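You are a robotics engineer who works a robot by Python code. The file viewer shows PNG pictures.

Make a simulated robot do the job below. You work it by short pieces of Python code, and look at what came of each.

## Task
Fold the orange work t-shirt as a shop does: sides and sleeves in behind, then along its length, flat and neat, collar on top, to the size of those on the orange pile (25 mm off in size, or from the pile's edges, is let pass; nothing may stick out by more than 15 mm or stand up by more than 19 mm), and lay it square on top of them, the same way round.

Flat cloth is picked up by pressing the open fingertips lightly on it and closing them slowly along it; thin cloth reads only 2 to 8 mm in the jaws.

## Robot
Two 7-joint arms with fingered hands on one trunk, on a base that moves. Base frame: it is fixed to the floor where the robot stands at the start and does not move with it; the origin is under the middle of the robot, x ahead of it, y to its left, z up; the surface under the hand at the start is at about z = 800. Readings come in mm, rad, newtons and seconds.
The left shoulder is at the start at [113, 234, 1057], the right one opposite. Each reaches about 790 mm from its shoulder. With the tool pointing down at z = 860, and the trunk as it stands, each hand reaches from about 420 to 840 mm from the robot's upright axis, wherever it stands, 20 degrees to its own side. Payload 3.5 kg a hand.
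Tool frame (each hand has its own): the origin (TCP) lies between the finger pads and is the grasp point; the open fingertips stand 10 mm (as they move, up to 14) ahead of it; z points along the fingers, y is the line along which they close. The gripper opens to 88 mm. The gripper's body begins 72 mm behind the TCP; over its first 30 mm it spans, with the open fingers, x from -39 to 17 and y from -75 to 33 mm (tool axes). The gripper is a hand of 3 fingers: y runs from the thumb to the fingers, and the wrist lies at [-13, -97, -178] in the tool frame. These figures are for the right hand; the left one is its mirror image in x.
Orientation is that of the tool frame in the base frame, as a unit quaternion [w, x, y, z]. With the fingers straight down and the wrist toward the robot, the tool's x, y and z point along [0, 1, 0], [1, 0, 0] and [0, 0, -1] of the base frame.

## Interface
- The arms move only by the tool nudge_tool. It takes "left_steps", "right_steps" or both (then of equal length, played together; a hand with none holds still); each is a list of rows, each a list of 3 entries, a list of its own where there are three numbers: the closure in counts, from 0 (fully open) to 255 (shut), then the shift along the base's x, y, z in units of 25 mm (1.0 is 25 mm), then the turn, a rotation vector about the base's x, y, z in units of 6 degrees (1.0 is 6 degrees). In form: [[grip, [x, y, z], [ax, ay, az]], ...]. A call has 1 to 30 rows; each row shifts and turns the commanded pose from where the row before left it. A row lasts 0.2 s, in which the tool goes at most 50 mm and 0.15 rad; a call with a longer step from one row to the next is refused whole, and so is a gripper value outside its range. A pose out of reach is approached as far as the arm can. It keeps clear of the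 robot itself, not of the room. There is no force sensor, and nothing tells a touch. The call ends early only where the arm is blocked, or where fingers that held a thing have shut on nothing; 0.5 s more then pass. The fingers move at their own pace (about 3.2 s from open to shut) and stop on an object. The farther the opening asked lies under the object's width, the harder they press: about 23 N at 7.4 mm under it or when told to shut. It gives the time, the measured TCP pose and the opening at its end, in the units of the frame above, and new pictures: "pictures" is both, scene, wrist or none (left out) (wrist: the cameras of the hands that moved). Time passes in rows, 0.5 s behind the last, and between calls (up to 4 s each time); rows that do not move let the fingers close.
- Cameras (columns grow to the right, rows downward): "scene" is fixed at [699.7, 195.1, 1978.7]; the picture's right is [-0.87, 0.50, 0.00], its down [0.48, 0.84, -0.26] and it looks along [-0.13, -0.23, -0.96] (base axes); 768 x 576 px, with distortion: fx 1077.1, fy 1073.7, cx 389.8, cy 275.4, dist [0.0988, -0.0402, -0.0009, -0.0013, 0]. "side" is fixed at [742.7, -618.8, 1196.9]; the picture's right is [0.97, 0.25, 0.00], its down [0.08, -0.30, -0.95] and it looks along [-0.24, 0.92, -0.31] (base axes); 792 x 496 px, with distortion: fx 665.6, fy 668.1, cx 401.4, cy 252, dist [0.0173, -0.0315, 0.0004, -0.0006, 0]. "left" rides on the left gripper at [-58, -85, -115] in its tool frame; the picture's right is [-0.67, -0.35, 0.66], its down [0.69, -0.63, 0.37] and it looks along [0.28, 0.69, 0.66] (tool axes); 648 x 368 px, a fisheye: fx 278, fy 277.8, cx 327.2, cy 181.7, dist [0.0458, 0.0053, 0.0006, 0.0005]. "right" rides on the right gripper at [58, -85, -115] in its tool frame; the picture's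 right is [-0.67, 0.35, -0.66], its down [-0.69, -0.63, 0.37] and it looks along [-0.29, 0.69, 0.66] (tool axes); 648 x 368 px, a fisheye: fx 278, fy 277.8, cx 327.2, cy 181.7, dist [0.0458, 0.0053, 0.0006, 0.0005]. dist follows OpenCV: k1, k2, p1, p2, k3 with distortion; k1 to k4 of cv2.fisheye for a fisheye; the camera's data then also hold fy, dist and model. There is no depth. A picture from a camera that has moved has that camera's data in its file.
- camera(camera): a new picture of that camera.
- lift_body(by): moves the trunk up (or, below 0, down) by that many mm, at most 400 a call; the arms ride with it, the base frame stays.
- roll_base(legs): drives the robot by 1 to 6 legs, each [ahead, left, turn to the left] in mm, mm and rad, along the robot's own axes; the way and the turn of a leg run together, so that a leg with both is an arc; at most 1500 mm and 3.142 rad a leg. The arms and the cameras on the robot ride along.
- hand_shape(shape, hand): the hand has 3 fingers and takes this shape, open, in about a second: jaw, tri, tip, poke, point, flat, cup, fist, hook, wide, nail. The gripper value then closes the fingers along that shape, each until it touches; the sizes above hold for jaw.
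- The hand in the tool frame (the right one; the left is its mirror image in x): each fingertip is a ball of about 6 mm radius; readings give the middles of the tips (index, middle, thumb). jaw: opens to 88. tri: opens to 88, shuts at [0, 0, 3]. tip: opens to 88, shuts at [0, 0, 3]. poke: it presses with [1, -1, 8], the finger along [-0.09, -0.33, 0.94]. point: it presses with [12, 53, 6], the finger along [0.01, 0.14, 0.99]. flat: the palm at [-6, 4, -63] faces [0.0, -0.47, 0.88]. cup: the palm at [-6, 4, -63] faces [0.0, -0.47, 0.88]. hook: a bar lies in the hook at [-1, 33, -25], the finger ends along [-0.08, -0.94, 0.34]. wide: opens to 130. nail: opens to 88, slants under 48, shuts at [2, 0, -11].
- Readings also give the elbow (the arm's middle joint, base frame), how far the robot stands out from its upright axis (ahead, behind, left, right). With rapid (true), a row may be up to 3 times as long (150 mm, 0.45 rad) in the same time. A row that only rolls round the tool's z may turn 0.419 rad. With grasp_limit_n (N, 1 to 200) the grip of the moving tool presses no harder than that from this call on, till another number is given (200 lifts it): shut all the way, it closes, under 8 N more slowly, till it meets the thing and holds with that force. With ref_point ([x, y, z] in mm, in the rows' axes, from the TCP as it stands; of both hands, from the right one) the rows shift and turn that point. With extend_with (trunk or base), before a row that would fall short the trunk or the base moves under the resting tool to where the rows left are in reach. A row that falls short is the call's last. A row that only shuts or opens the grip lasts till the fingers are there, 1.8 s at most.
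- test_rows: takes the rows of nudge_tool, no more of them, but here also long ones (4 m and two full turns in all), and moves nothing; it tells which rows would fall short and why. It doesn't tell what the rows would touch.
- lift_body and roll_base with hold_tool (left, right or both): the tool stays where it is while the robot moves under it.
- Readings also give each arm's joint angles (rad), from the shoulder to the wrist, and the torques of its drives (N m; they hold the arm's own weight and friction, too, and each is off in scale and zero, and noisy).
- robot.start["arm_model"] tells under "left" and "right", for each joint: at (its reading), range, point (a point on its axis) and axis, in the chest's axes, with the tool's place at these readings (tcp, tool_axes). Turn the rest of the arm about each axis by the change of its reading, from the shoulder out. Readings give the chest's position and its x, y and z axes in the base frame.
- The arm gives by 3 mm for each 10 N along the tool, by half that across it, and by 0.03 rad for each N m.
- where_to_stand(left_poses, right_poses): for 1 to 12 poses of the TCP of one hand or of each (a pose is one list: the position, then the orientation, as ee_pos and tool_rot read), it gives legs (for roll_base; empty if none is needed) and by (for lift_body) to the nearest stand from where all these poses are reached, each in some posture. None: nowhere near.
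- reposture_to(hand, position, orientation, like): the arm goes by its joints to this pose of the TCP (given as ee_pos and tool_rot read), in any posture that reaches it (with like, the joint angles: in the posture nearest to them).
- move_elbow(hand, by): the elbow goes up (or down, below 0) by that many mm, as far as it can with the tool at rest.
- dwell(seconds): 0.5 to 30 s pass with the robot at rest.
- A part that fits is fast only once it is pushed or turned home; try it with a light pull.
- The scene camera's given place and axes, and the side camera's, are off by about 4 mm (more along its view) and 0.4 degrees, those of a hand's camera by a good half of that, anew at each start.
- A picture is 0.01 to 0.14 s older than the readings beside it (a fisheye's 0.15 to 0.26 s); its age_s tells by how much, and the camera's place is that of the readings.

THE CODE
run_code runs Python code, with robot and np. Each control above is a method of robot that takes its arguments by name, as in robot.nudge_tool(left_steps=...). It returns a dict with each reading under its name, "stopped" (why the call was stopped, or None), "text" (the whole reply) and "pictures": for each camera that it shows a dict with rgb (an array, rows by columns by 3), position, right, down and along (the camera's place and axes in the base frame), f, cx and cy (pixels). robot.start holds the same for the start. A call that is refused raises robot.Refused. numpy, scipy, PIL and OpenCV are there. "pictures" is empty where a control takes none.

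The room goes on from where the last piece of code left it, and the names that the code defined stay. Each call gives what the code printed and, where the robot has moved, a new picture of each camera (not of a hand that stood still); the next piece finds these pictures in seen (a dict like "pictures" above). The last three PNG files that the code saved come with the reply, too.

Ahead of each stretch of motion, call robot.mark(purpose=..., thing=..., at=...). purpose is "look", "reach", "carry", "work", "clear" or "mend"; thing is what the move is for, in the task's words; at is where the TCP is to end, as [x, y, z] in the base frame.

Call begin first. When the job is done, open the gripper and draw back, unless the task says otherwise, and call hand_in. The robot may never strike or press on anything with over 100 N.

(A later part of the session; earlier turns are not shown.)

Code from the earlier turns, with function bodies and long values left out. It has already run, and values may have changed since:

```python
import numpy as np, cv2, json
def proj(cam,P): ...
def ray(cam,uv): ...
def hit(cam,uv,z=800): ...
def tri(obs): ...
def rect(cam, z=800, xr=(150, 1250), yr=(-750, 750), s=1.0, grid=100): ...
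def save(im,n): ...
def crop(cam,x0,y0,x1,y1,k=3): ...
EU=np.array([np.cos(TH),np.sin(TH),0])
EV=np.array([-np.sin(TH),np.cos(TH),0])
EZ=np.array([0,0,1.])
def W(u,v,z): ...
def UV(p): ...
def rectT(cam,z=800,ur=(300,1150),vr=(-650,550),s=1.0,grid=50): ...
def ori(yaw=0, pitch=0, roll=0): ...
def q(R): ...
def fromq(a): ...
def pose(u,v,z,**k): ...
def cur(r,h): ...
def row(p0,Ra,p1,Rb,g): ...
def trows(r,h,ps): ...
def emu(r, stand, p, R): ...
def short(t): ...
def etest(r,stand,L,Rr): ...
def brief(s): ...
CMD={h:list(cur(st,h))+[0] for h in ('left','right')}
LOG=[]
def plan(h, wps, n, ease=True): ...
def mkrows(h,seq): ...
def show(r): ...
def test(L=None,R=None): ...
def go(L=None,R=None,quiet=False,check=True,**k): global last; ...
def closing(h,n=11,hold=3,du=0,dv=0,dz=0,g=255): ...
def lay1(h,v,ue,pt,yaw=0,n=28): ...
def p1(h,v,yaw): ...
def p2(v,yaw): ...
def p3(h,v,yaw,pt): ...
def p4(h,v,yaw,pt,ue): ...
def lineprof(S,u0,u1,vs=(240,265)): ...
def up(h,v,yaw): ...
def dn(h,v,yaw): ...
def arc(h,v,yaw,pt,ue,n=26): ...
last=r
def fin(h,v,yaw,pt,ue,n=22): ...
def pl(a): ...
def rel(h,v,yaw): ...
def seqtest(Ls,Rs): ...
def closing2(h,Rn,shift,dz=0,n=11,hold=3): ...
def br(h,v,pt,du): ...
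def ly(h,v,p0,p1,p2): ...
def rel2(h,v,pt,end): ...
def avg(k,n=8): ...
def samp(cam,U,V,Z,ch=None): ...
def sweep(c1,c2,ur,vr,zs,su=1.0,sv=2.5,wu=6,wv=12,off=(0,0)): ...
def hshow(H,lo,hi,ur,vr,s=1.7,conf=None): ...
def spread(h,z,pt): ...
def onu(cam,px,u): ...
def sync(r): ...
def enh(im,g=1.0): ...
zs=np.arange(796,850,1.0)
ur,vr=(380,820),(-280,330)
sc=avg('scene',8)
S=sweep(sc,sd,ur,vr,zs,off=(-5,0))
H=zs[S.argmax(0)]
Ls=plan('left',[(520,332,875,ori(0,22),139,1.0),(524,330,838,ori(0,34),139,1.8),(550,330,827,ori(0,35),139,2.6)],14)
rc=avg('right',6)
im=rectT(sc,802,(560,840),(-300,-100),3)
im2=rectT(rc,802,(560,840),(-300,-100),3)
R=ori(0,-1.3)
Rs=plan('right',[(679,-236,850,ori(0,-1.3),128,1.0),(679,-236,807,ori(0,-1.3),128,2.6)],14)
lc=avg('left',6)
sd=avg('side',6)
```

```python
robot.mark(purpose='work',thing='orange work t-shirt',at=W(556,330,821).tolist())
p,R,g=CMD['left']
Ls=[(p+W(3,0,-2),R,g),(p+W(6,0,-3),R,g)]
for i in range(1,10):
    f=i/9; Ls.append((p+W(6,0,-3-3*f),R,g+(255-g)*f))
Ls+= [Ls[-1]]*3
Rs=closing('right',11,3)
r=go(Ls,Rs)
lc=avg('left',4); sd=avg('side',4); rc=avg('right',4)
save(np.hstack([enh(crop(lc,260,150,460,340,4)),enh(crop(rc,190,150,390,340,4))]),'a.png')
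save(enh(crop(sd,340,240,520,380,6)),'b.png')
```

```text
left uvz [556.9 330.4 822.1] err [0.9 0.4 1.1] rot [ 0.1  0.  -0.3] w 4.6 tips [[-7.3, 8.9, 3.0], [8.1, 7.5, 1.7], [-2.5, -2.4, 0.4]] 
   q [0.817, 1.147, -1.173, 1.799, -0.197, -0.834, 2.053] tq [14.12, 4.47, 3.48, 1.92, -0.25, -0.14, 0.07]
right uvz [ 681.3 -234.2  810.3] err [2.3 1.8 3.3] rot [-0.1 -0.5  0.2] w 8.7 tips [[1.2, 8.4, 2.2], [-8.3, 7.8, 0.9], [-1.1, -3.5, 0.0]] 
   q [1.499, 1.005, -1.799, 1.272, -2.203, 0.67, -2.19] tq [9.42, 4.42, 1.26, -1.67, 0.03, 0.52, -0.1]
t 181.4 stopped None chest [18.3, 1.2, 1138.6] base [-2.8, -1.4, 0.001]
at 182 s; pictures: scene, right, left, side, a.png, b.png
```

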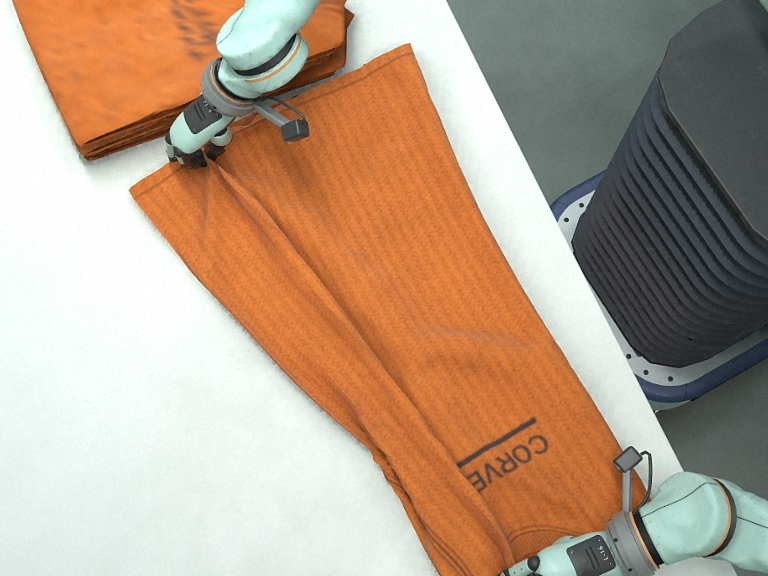

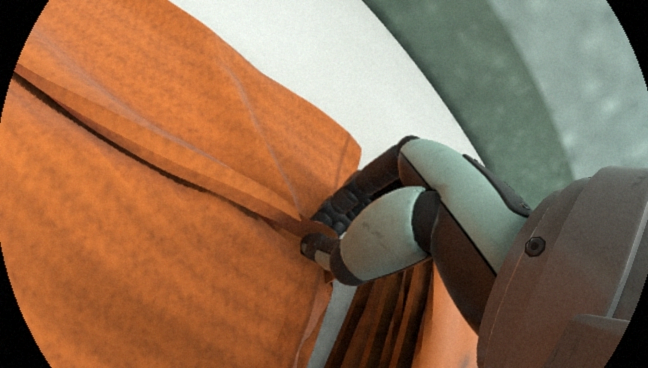

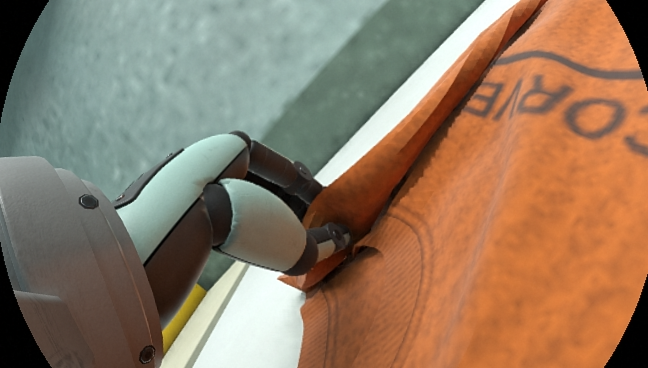

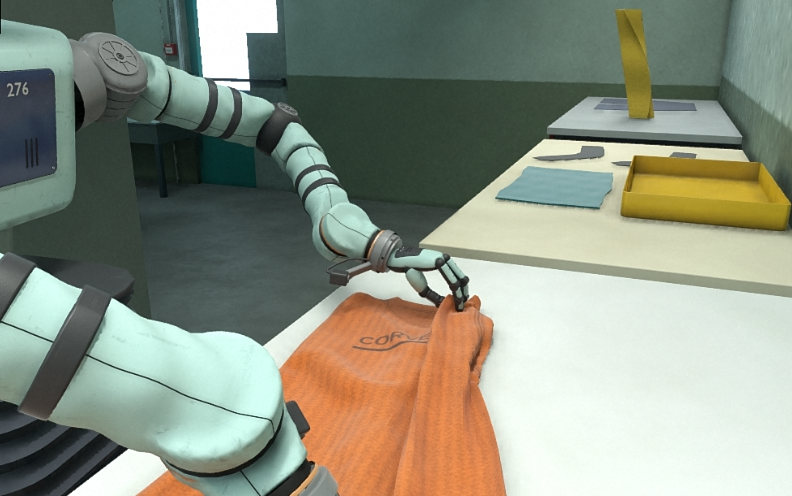

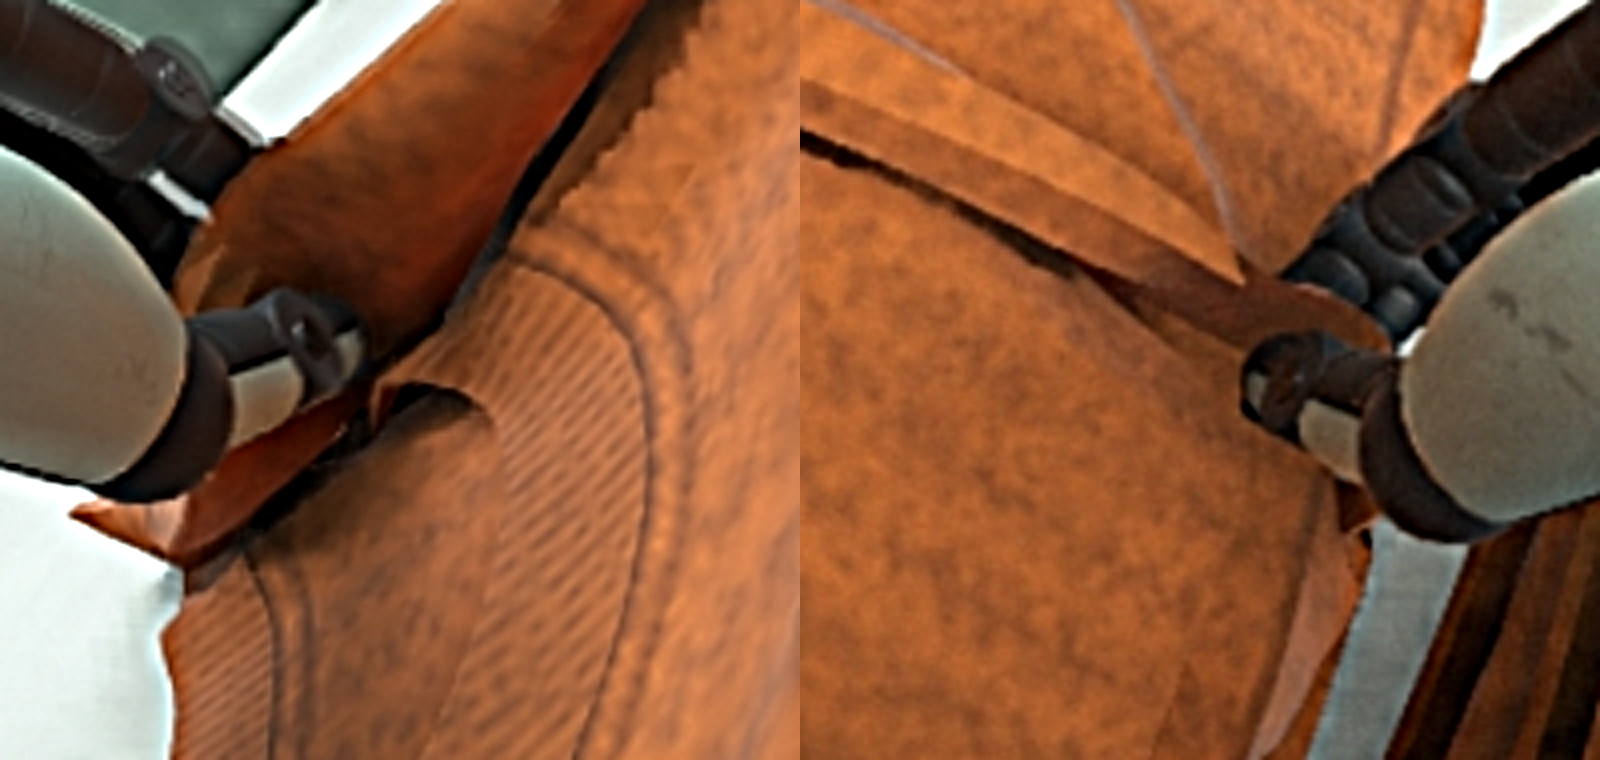

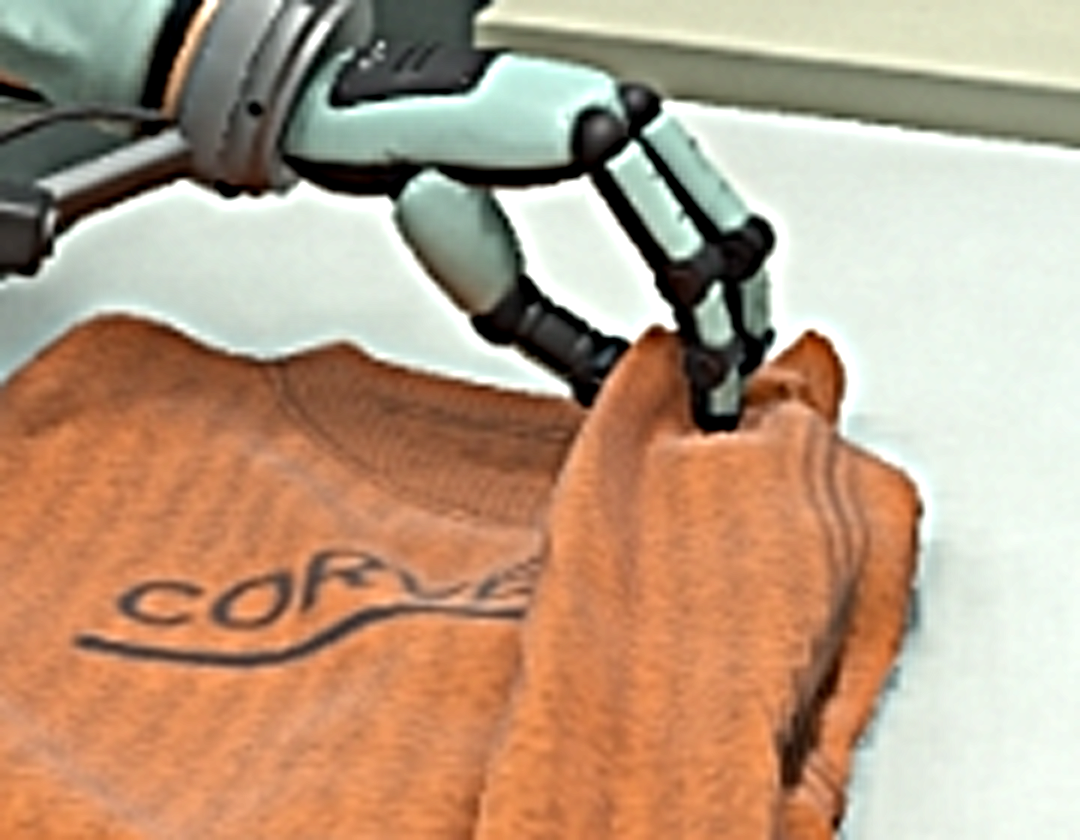

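```python
st=robot.start['pictures']
print(st.keys())
save(rectT(st['scene'],801,(300,1100),(-450,550),1.2),'a.png')
for i,r_ in enumerate(LOG):
    pl_,_=cur(r_,'left'); pr_,_=cur(r_,'right')
    print(i,round(r_['clock'],1),UV(pl_).round(0),r_['left_width'],UV(pr_).round(0),r_['right_width'],round(np.linalg.norm(pl_-pr_)))
```

```text
dict_keys(['scene', 'right', 'left', 'side'])
0 3.9 [569. 392. 832.] 43.2 [ 569. -224.  832.] 43.5 616
1 5.4 [570. 392. 811.] 43.5 [ 570. -224.  812.] 43.7 616
2 9.2 [570. 392. 810.] 8.1 [ 571. -224.  811.] 6.0 616
3 11.4 [599. 393. 912.] 6.4 [ 599. -226.  911.] 5.3 619
4 15.5 [ 684.  395. 1067.] 6.2 [ 684. -227. 1066.] 5.3 622
5 20.2 [579. 394. 890.] 6.0 [ 579. -227.  890.] 4.8 622
6 24.1 [514. 394. 849.] 5.8 [ 514. -227.  849.] 4.6 621
7 26.5 [459. 394. 822.] 5.3 [ 459. -227.  822.] 4.6 621
8 31.6 [ 717.  394. 1082.] 3.9 [ 717. -227. 1082.] 4.6 622
9 35.8 [ 634.  395. 1002.] 3.9 [ 634. -227. 1002.] 4.6 622
10 42.2 [ 532.  394. 1000.] 3.9 [ 531. -227.  999.] 4.6 621
11 47.6 [374. 395. 823.] 3.9 [ 374. -227.  823.] 4.6 621
12 51.6 [449. 395. 897.] 43.2 [ 448. -227.  897.] 43.0 622
13 55.4 [636. 394. 811.] 43.7 [ 630. -221.  812.] 43.2 615
14 58.9 [615. 394. 810.] 4.1 [ 609. -220.  811.] 4.8 614
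15 60.5 [611. 394. 836.] 2.5 [ 605. -221.  836.] 2.3 615
16 62.4 [599. 394. 862.] 2.3 [ 593. -221.  861.] 1.8 615
17 65.4 [499. 395. 966.] 2.1 [ 493. -222.  966.] 1.4 617
18 69.7 [ 384.  395. 1066.] 2.1 [ 382. -223. 1065.] 1.4 619
19 73.7 [ 461.  396. 1029.] 2.1 [ 460. -223. 1029.] 1.4 619
20 78.5 [612. 396. 843.] 2.1 [ 610. -224.  842.] 1.4 620
21 80.7 [636. 396. 820.] 2.1 [ 632. -223.  820.] 1.4 619
22 84.6 [588. 383. 926.] 43.2 [ 517. -216.  925.] 42.3 604
23 88.1 [561. 209. 813.] 70.8 [559. -50. 813.] 71.1 259
24 95.5 [570. 210. 810.] 81.4 [568. -50. 811.] 75.0 260
25 99.4 [589. 329. 936.] 42.8 [ 498. -170.  936.] 42.3 507
26 102.7 [636. 390. 813.] 24.2 [ 641. -210.  813.] 23.9 600
27 106.5 [637. 389. 810.] 2.5 [ 643. -210.  811.] 3.2 599
28 108.8 [625. 393. 881.] 1.4 [ 632. -212.  881.] 2.3 605
29 111.0 [595. 397. 941.] 1.4 [ 604. -217.  940.] 2.3 613
30 114.5 [ 494.  397. 1015.] 1.4 [ 503. -217. 1014.] 2.3 613
31 126.6 [602. 394. 929.] 0.5 [ 612. -214.  932.] 2.3 609
32 136.6 [534. 391. 896.] 43.0 [ 543. -211.  898.] 41.6 602
33 139.4 [601. 382. 811.] 25.8 [ 626. -188.  811.] 25.3 571
34 143.4 [602. 381. 810.] 0.0 [ 627. -188.  811.] 3.0 570
35 147.1 [624. 380. 881.] 36.3 [ 756. -198.  823.] 2.3 595
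36 150.4 [624. 380. 880.] 36.3 [ 666. -200.  999.] 1.8 593
37 156.4 [ 505. -211.  845.] 36.6 [ 692. -199.  968.] 1.8 224
38 158.3 [ 505. -212.  813.] 36.6 [ 691. -198.  969.] 1.8 243
39 161.9 [ 433. -194.  812.] 31.5 [ 753. -213.  850.] 1.8 323
40 164.2 [ 433. -194.  813.] 30.8 [ 788. -218.  821.] 1.8 356
41 166.5 [ 445. -204.  812.] 29.9 [ 788. -218.  823.] 23.7 343
42 172.4 [545. 340. 916.] 36.1 [ 681. -232.  878.] 43.0 589
43 176.3 [550. 331. 828.] 39.8 [ 681. -235.  812.] 43.7 581
44 181.4 [557. 330. 822.] 4.6 [ 681. -234.  810.] 8.7 578
at 182 s; pictures: a.png
```

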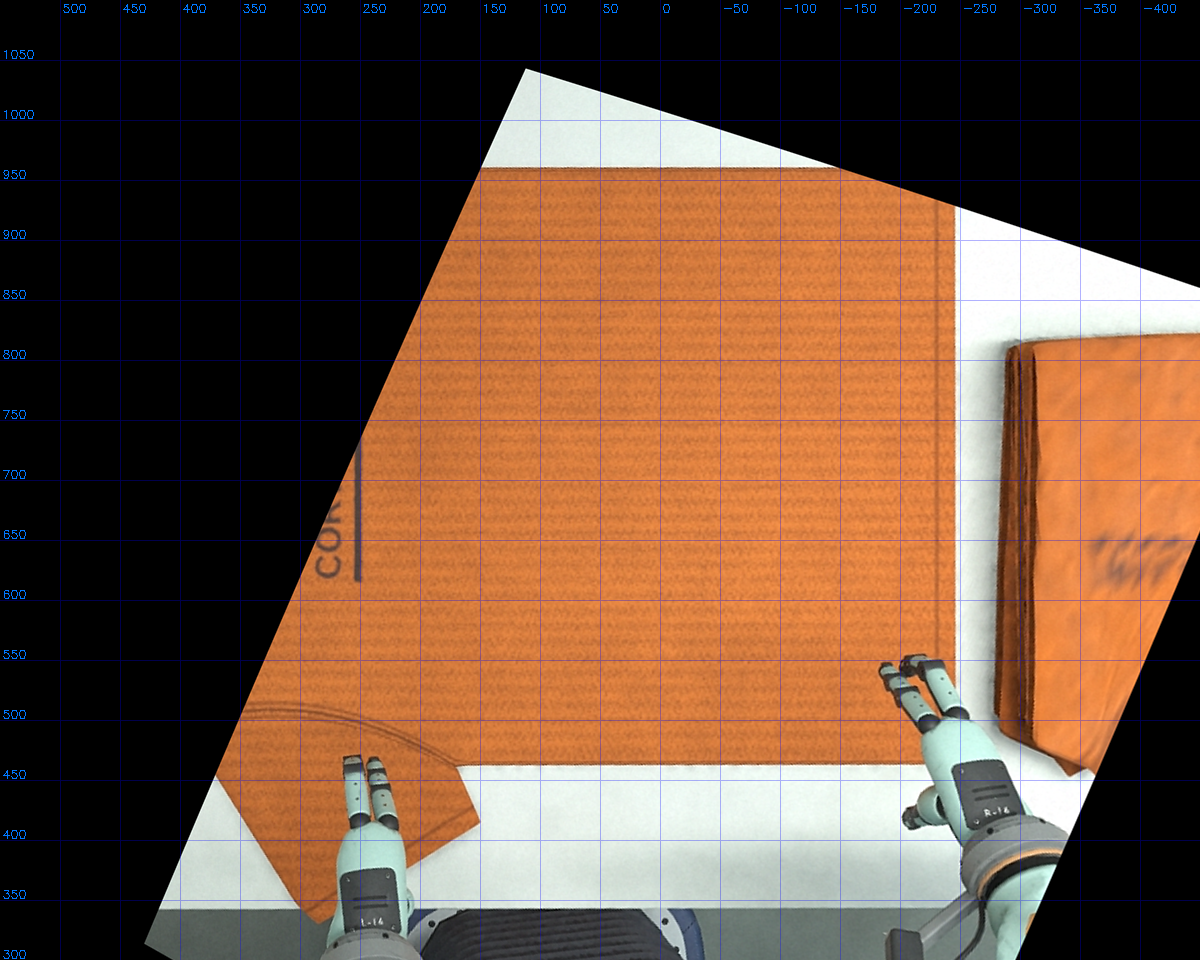

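```python
robot.mark(purpose='work',thing='orange work t-shirt',at=W(530,365,935).tolist())
Ls=plan('left',[(552,340,865,ori(0,28),255),(530,365,935,ori(0,15),255)],12)
Rs=plan('right',[(668,-236,860,ori(0,-3),255),(622,-235,935,ori(0,-8),255)],12)
r=go(Ls,Rs)
```

```text
left uvz [530.9 365.8 935.7] err [0.9 0.8 0.7] rot [-0.  -0.1 -0.2] w 4.1 tips [[-4.2, 9.1, 2.9], [8.1, 7.5, 1.7], [-1.3, -3.0, 0.3]] 
   q [1.374, 1.501, -1.457, 1.984, 0.845, -0.757, 1.47] tq [14.08, 4.15, 4.02, -0.58, -0.36, -0.14, 0.03]
right uvz [ 623.2 -234.6  933.8] err [ 1.2  0.4 -1.2] rot [ 0.2 -0.1 -0.1] w 3.9 tips [[6.9, 6.8, 3.2], [-10.6, 9.4, 2.2], [0.2, -3.2, 0.6]] 
   q [1.784, 1.262, -1.826, 1.625, -2.014, 0.988, -2.416] tq [13.02, 3.23, 5.26, -3.17, -0.41, -0.14, -0.04]
t 185.2 stopped None chest [19.2, 0.2, 1139.4] base [-2.8, -1.4, 0.001]
at 185 s; pictures: scene, right, left, side
```

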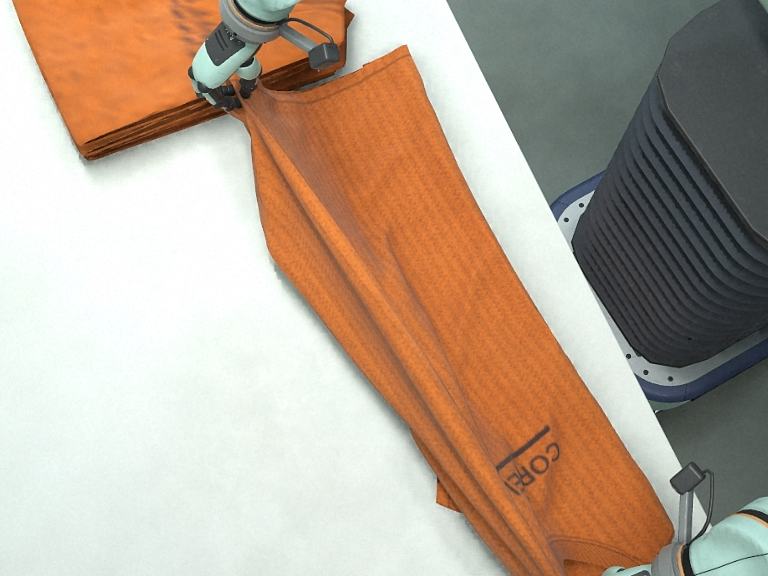

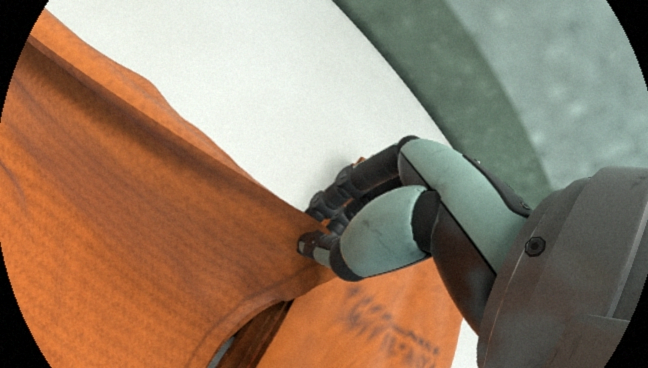

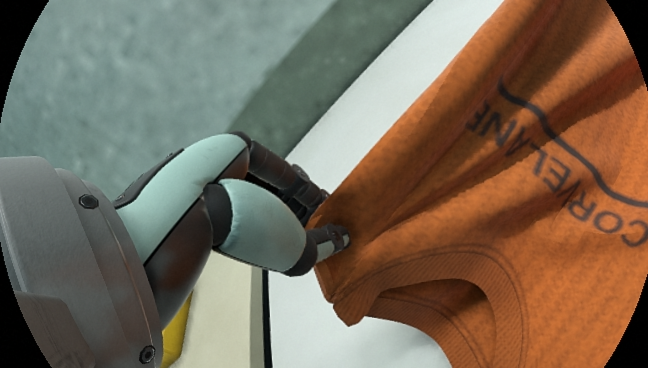

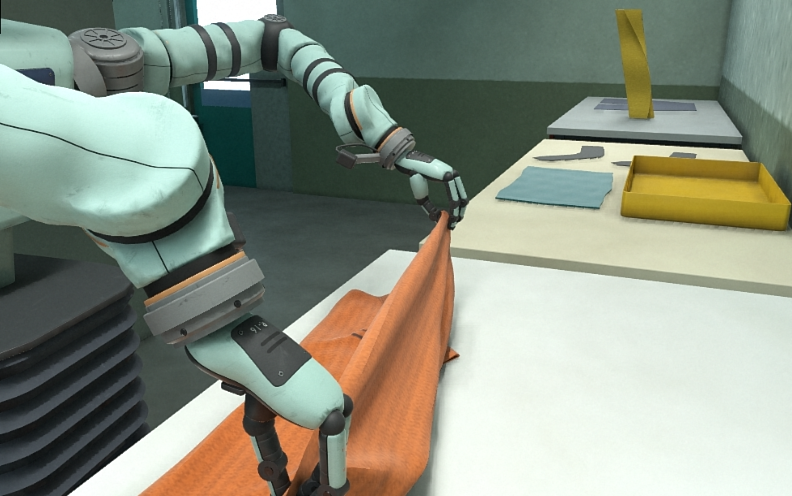

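```python
robot.mark(purpose='work',thing='orange work t-shirt',at=W(412,386,1050).tolist())
Ls=plan('left',[(485,378,1000,ori(0,5),255),(412,386,1050,ori(0,-5),255)],14)
Rs=plan('right',[(545,-232,1008,ori(0,-12),255),(440,-229,1060,ori(0,-16),255)],14)
r=go(Ls,Rs)
sc=avg('scene',4); sd=avg('side',4)
save(enh(crop(sd,200,60,520,496,2.5)),'a.png')
save(enh(crop(sc,260,0,720,576,2)),'b.png')
```

```text
left uvz [ 412.4  385.8 1050.9] err [ 0.4 -0.2  0.9] rot [ 0.  -0.1 -0.3] w 3.0 tips [[-4.2, 9.1, 2.9], [9.0, 5.8, 3.2], [-0.7, -2.6, 0.4]] 
   q [1.726, 1.833, -1.421, 2.152, 1.901, -1.239, 1.0] tq [10.95, 1.56, 3.88, -2.06, -0.46, -0.22, -0.02]
right uvz [ 441.3 -228.1 1059.2] err [ 1.3  0.9 -0.8] rot [-0.1 -0.4 -0.1] w 3.5 tips [[6.9, 6.8, 3.2], [-9.5, 8.1, 2.8], [0.7, -5.2, 0.8]] 
   q [2.204, 1.672, -1.812, 2.239, -1.948, 1.524, -2.487] tq [7.57, -1.33, 4.39, -3.68, -0.43, -0.01, -0.11]
t 188.9 stopped None chest [18.4, 0.2, 1138.5] base [-2.8, -1.4, 0.001]
at 190 s; pictures: scene, right, left, side, a.png, b.png
```

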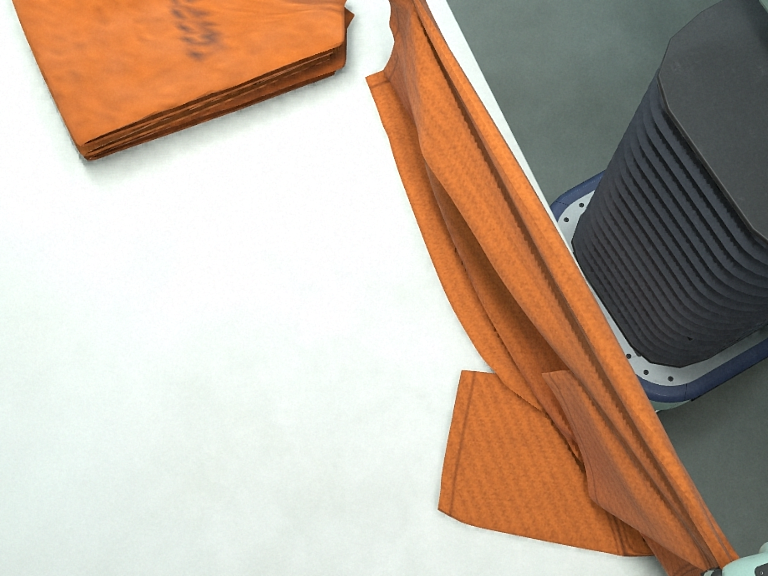

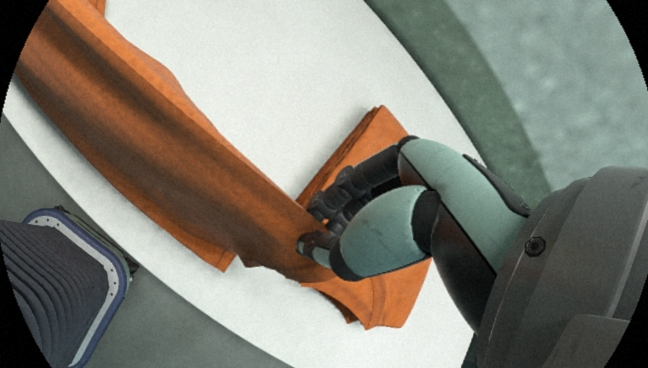

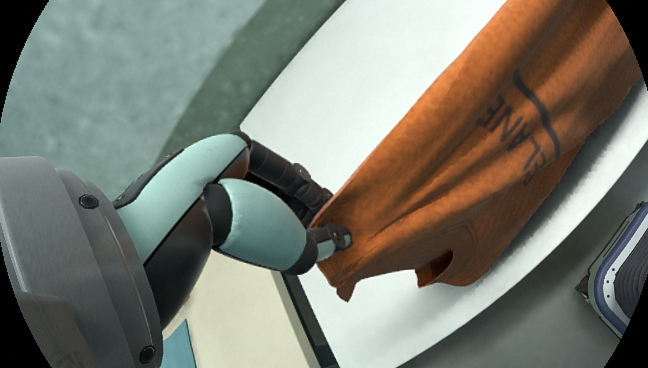

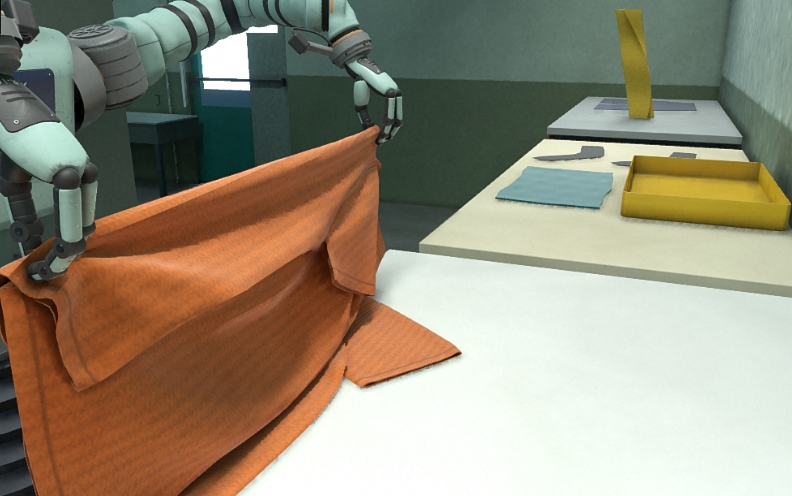

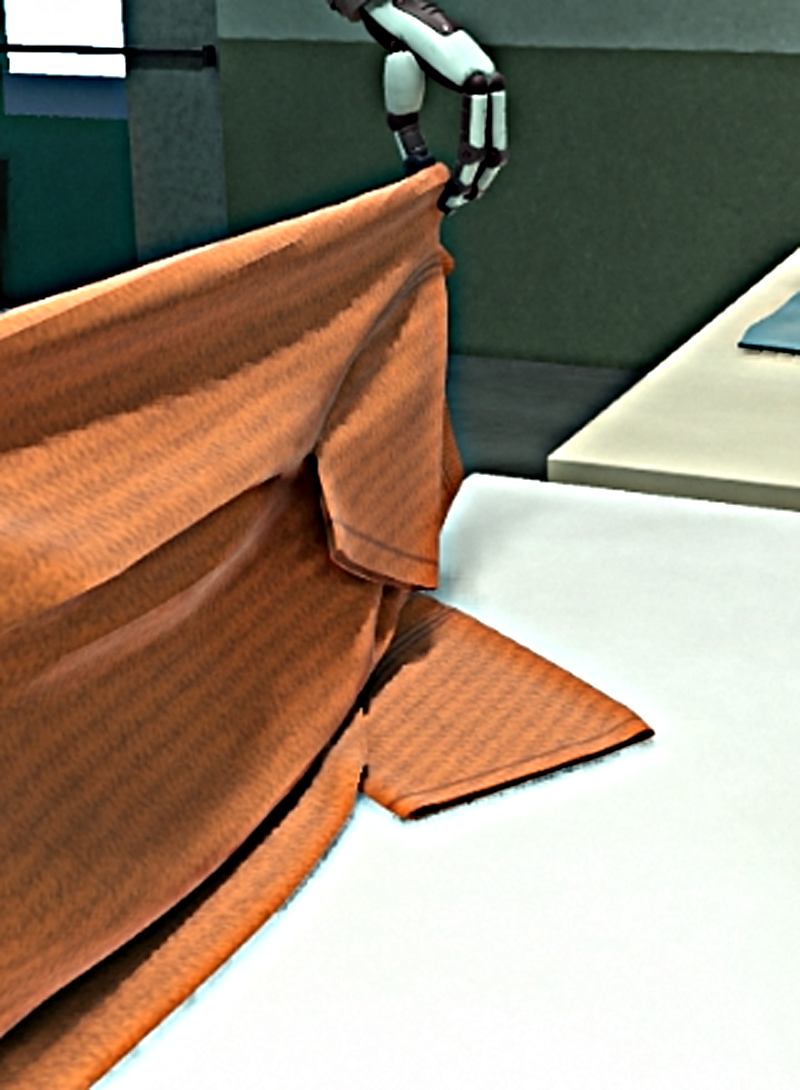

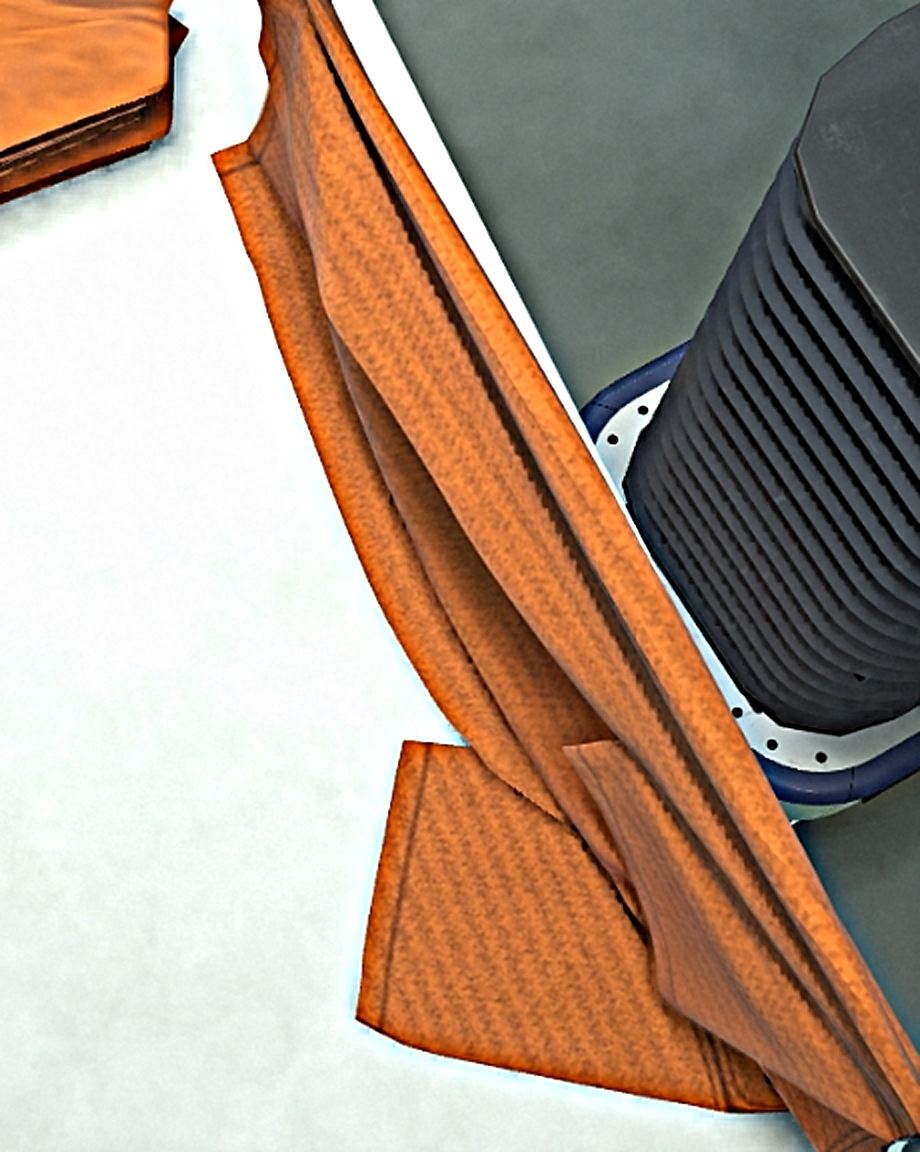

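```python
sc=avg('scene',6); sd=avg('side',6); lc=avg('left',6); rc=avg('right',6)
a=rectT(sc,802,(300,720),(-330,450),1.5); 
b=rectT(st['scene'],801,(300,720),(-330,450),1.5)
save(a,'a.png')
save(np.vstack([rectT(lc,803,(300,620),(-330,450),1.5),rectT(rc,803,(300,620),(-330,450),1.5)]),'b.png')
def onplane(cam,px,u0):
    d=UV(ray(cam,px)); o=UV(cam['position']); t=(u0-o[0])/d[:,0]; return o+d*t[:,None]
# side view laid on the vertical plane through both hands
pL=UV(cur(last,'left')[0]); pR=UV(cur(last,'right')[0])
def vplane(cam,pL,pR,vr=(-330,450),zr=(780,1100),s=1.5,du=0):
    vs=np.arange(vr[1],vr[0],-1/s); zs=np.arange(zr[1],zr[0],-1/s); V,Z=np.meshgrid(vs,zs)
    U=pR[0]+(V-pR[1])*(pL[0]-pR[0])/(pL[1]-pR[1])+du
    P=U[...,None]*EU+V[...,None]*EV+Z[...,None]*EZ
    uv=proj(cam,P).astype(np.float32); im=cv2.remap(np.ascontiguousarray(cam['rgb']),uv[...,0],uv[...,1],cv2.INTER_CUBIC)
    for z in range(800,zr[1],50): cv2.line(im,(0,int((zr[1]-z)*s)),(im.shape[1],int((zr[1]-z)*s)),(0,0,255),1); cv2.putText(im,str(z),(2,int((zr[1]-z)*s)-2),0,0.4,(0,120,255),1)
    for v in range(-300,vr[1],100): cv2.line(im,(int((vr[1]-v)*s),0),(int((vr[1]-v)*s),im.shape[0]),(0,0,255),1); cv2.putText(im,str(v),(int((vr[1]-v)*s)+2,12),0,0.4,(0,120,255),1)
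    return im
save(vplane(sd,pL,pR,du=5),'c.png')
```

```text
at 190 s; pictures: a.png, b.png, c.png
```

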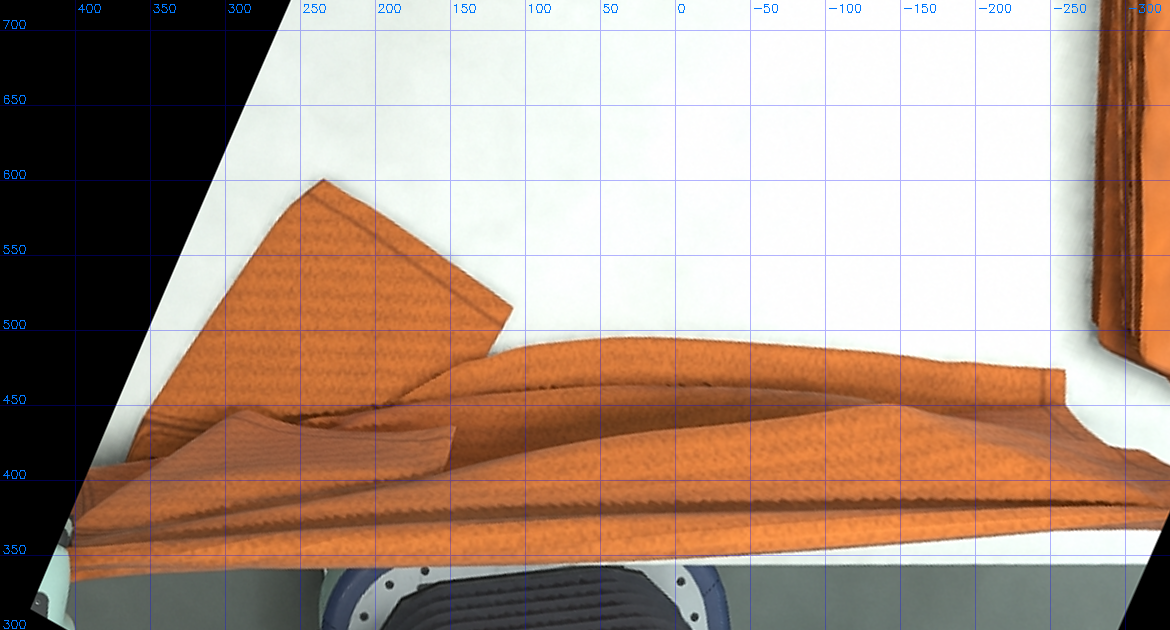

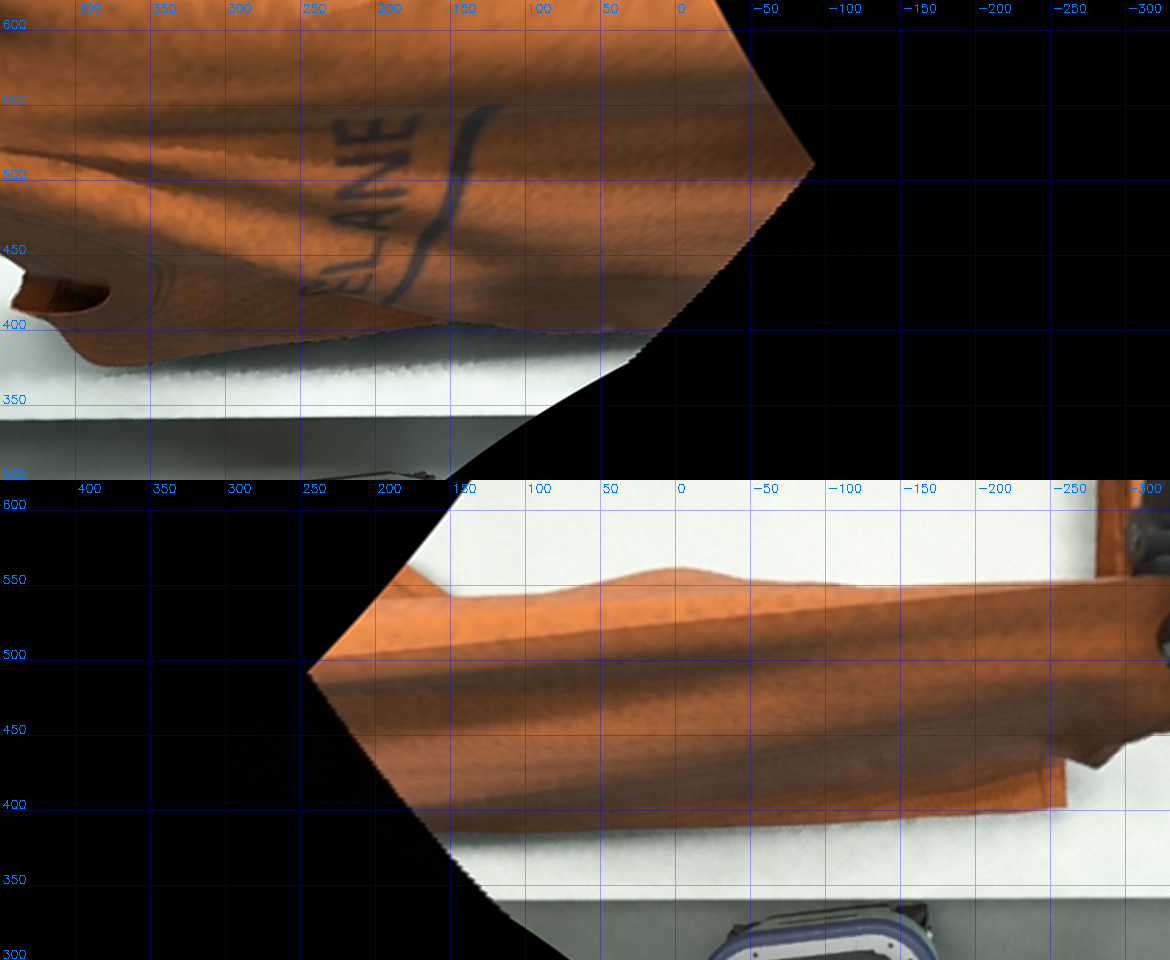

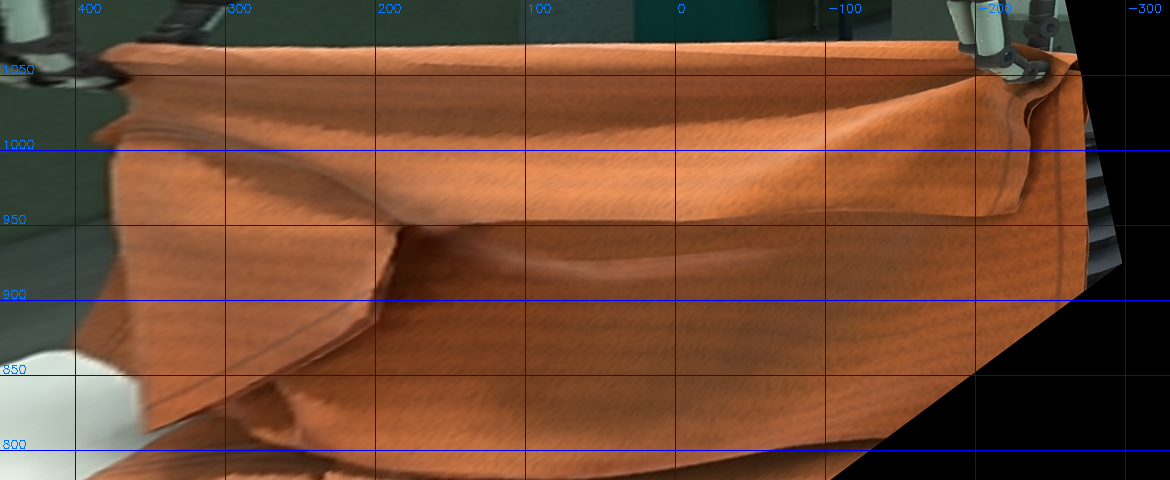

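```python
for name,a,b in [('tip',(592.5,500),(374.8,295.2)),('lower',(542.5,372.5),(334,286)),('armpit',(569,371),(326,242)),('near tip',(438.5,510),(461.5,353.5)),('near lower',(462,371),(362,387))]:
    p,e=tri([(sc,a),(sd,b)]); print(name,UV(p).round(1),e)
# flap edge: intersect curves from both cameras
def curve_tri(c1,pts1,c2,pts2):
    pts2=np.array(pts2,float); t=np.linspace(0,len(pts2)-1,600); P2=np.c_[np.interp(t,range(len(pts2)),pts2[:,0]),np.interp(t,range(len(pts2)),pts2[:,1])]
    for a in pts1:
        zs=np.arange(795,1100,0.5); P=np.array([hit(c1,[a],z)[0] for z in zs]); uv=proj(c2,P)
        d=np.linalg.norm(uv[:,None]-P2[None],axis=2); i,j=np.unravel_index(d.argmin(),d.shape); print(a,UV(P[i]).round(0),round(d.min(),1))
curve_tri(sc,[(424,157),(460,215),(490,270),(520,320),(550,352)],sd,[(80,390),(130,362),(180,326),(225,303),(260,280),(300,256),(326,242)])
save(enh(crop(sd,0,200,400,496,3)),'a.png')
```

```text
tip [450.1 289.9 838.5] [[1.8, -1.9], [1.8, 0.3]]
lower [452.8 156.4 901. ] [[1.1, -1.3], [1.3, 0.3]]
armpit [438.  170.1 951.8] [[2.0, -2.3], [2.3, 0.5]]
near tip [597.5 235.2 798.4] [[2.0, -1.7], [2.1, 0.3]]
near lower [511.9 108.2 798.5] [[1.8, -1.8], [2.3, 0.4]]
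(424, 157) [485. -74. 986.] 0.2
(460, 215) [477.  -7. 981.] 0.2
(490, 270) [473.  55. 978.] 0.2
(520, 320) [467. 110. 973.] 0.1
(550, 352) [451. 148. 960.] 3.4
at 190 s; pictures: a.png
```

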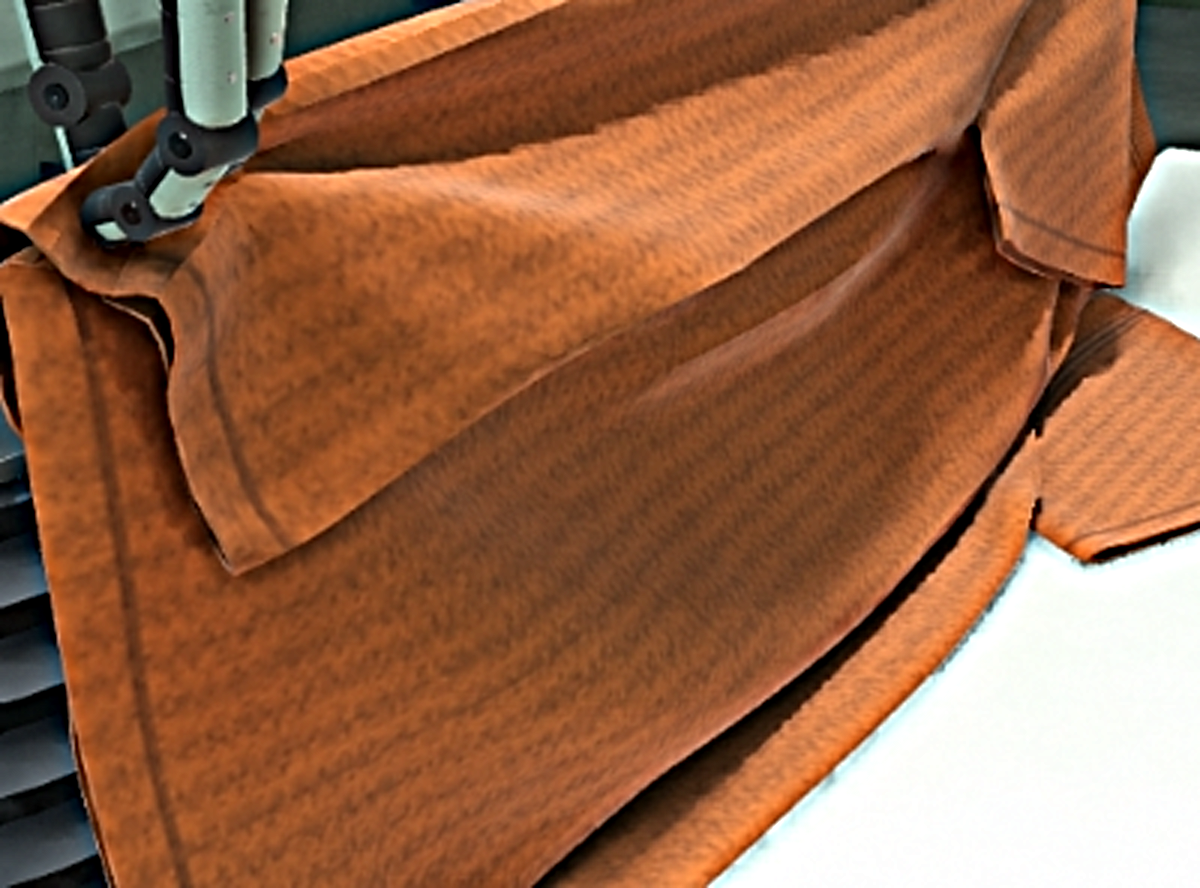

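```python
robot.mark(purpose='work',thing='orange work t-shirt',at=W(400,389,1019).tolist())
Ls=plan('left',[(400,388,1036,ori(0,-8),255),(400,389,1019,ori(0,-10),255)],7)
Rs=plan('right',[(440,-230,1032,ori(0,-18),255)],7)
r=go(Ls,Rs)
sc=avg('scene',4); sd=avg('side',4)
save(enh(crop(sd,260,130,480,420,4)),'a.png')
save(enh(crop(sc,420,300,740,576,3)),'b.png')
```

```text
left uvz [ 400.7  389.4 1020.7] err [0.7 0.4 1.7] rot [-0.1 -0.1 -0.2] w 2.5 tips [[-5.0, 9.0, 3.1], [9.0, 5.8, 3.2], [-1.2, -2.4, 1.1]] 
   q [1.676, 1.817, -1.449, 2.149, 1.911, -1.246, 0.99] tq [10.05, 1.59, 3.72, -1.79, -0.51, -0.28, -0.04]
right uvz [ 441.4 -229.8 1031.1] err [ 1.4  0.2 -0.9] rot [ 0.2 -0.  -0.2] w 3.5 tips [[6.9, 6.8, 3.2], [-9.5, 8.1, 2.8], [0.7, -5.2, 0.8]] 
   q [2.133, 1.656, -1.829, 2.239, -1.951, 1.461, -2.459] tq [8.3, -0.86, 4.66, -3.18, -0.47, -0.03, -0.05]
t 191.9 stopped None chest [18.5, 0.2, 1138.5] base [-2.8, -1.4, 0.001]
at 193 s; pictures: scene, right, left, side, a.png, b.png
```

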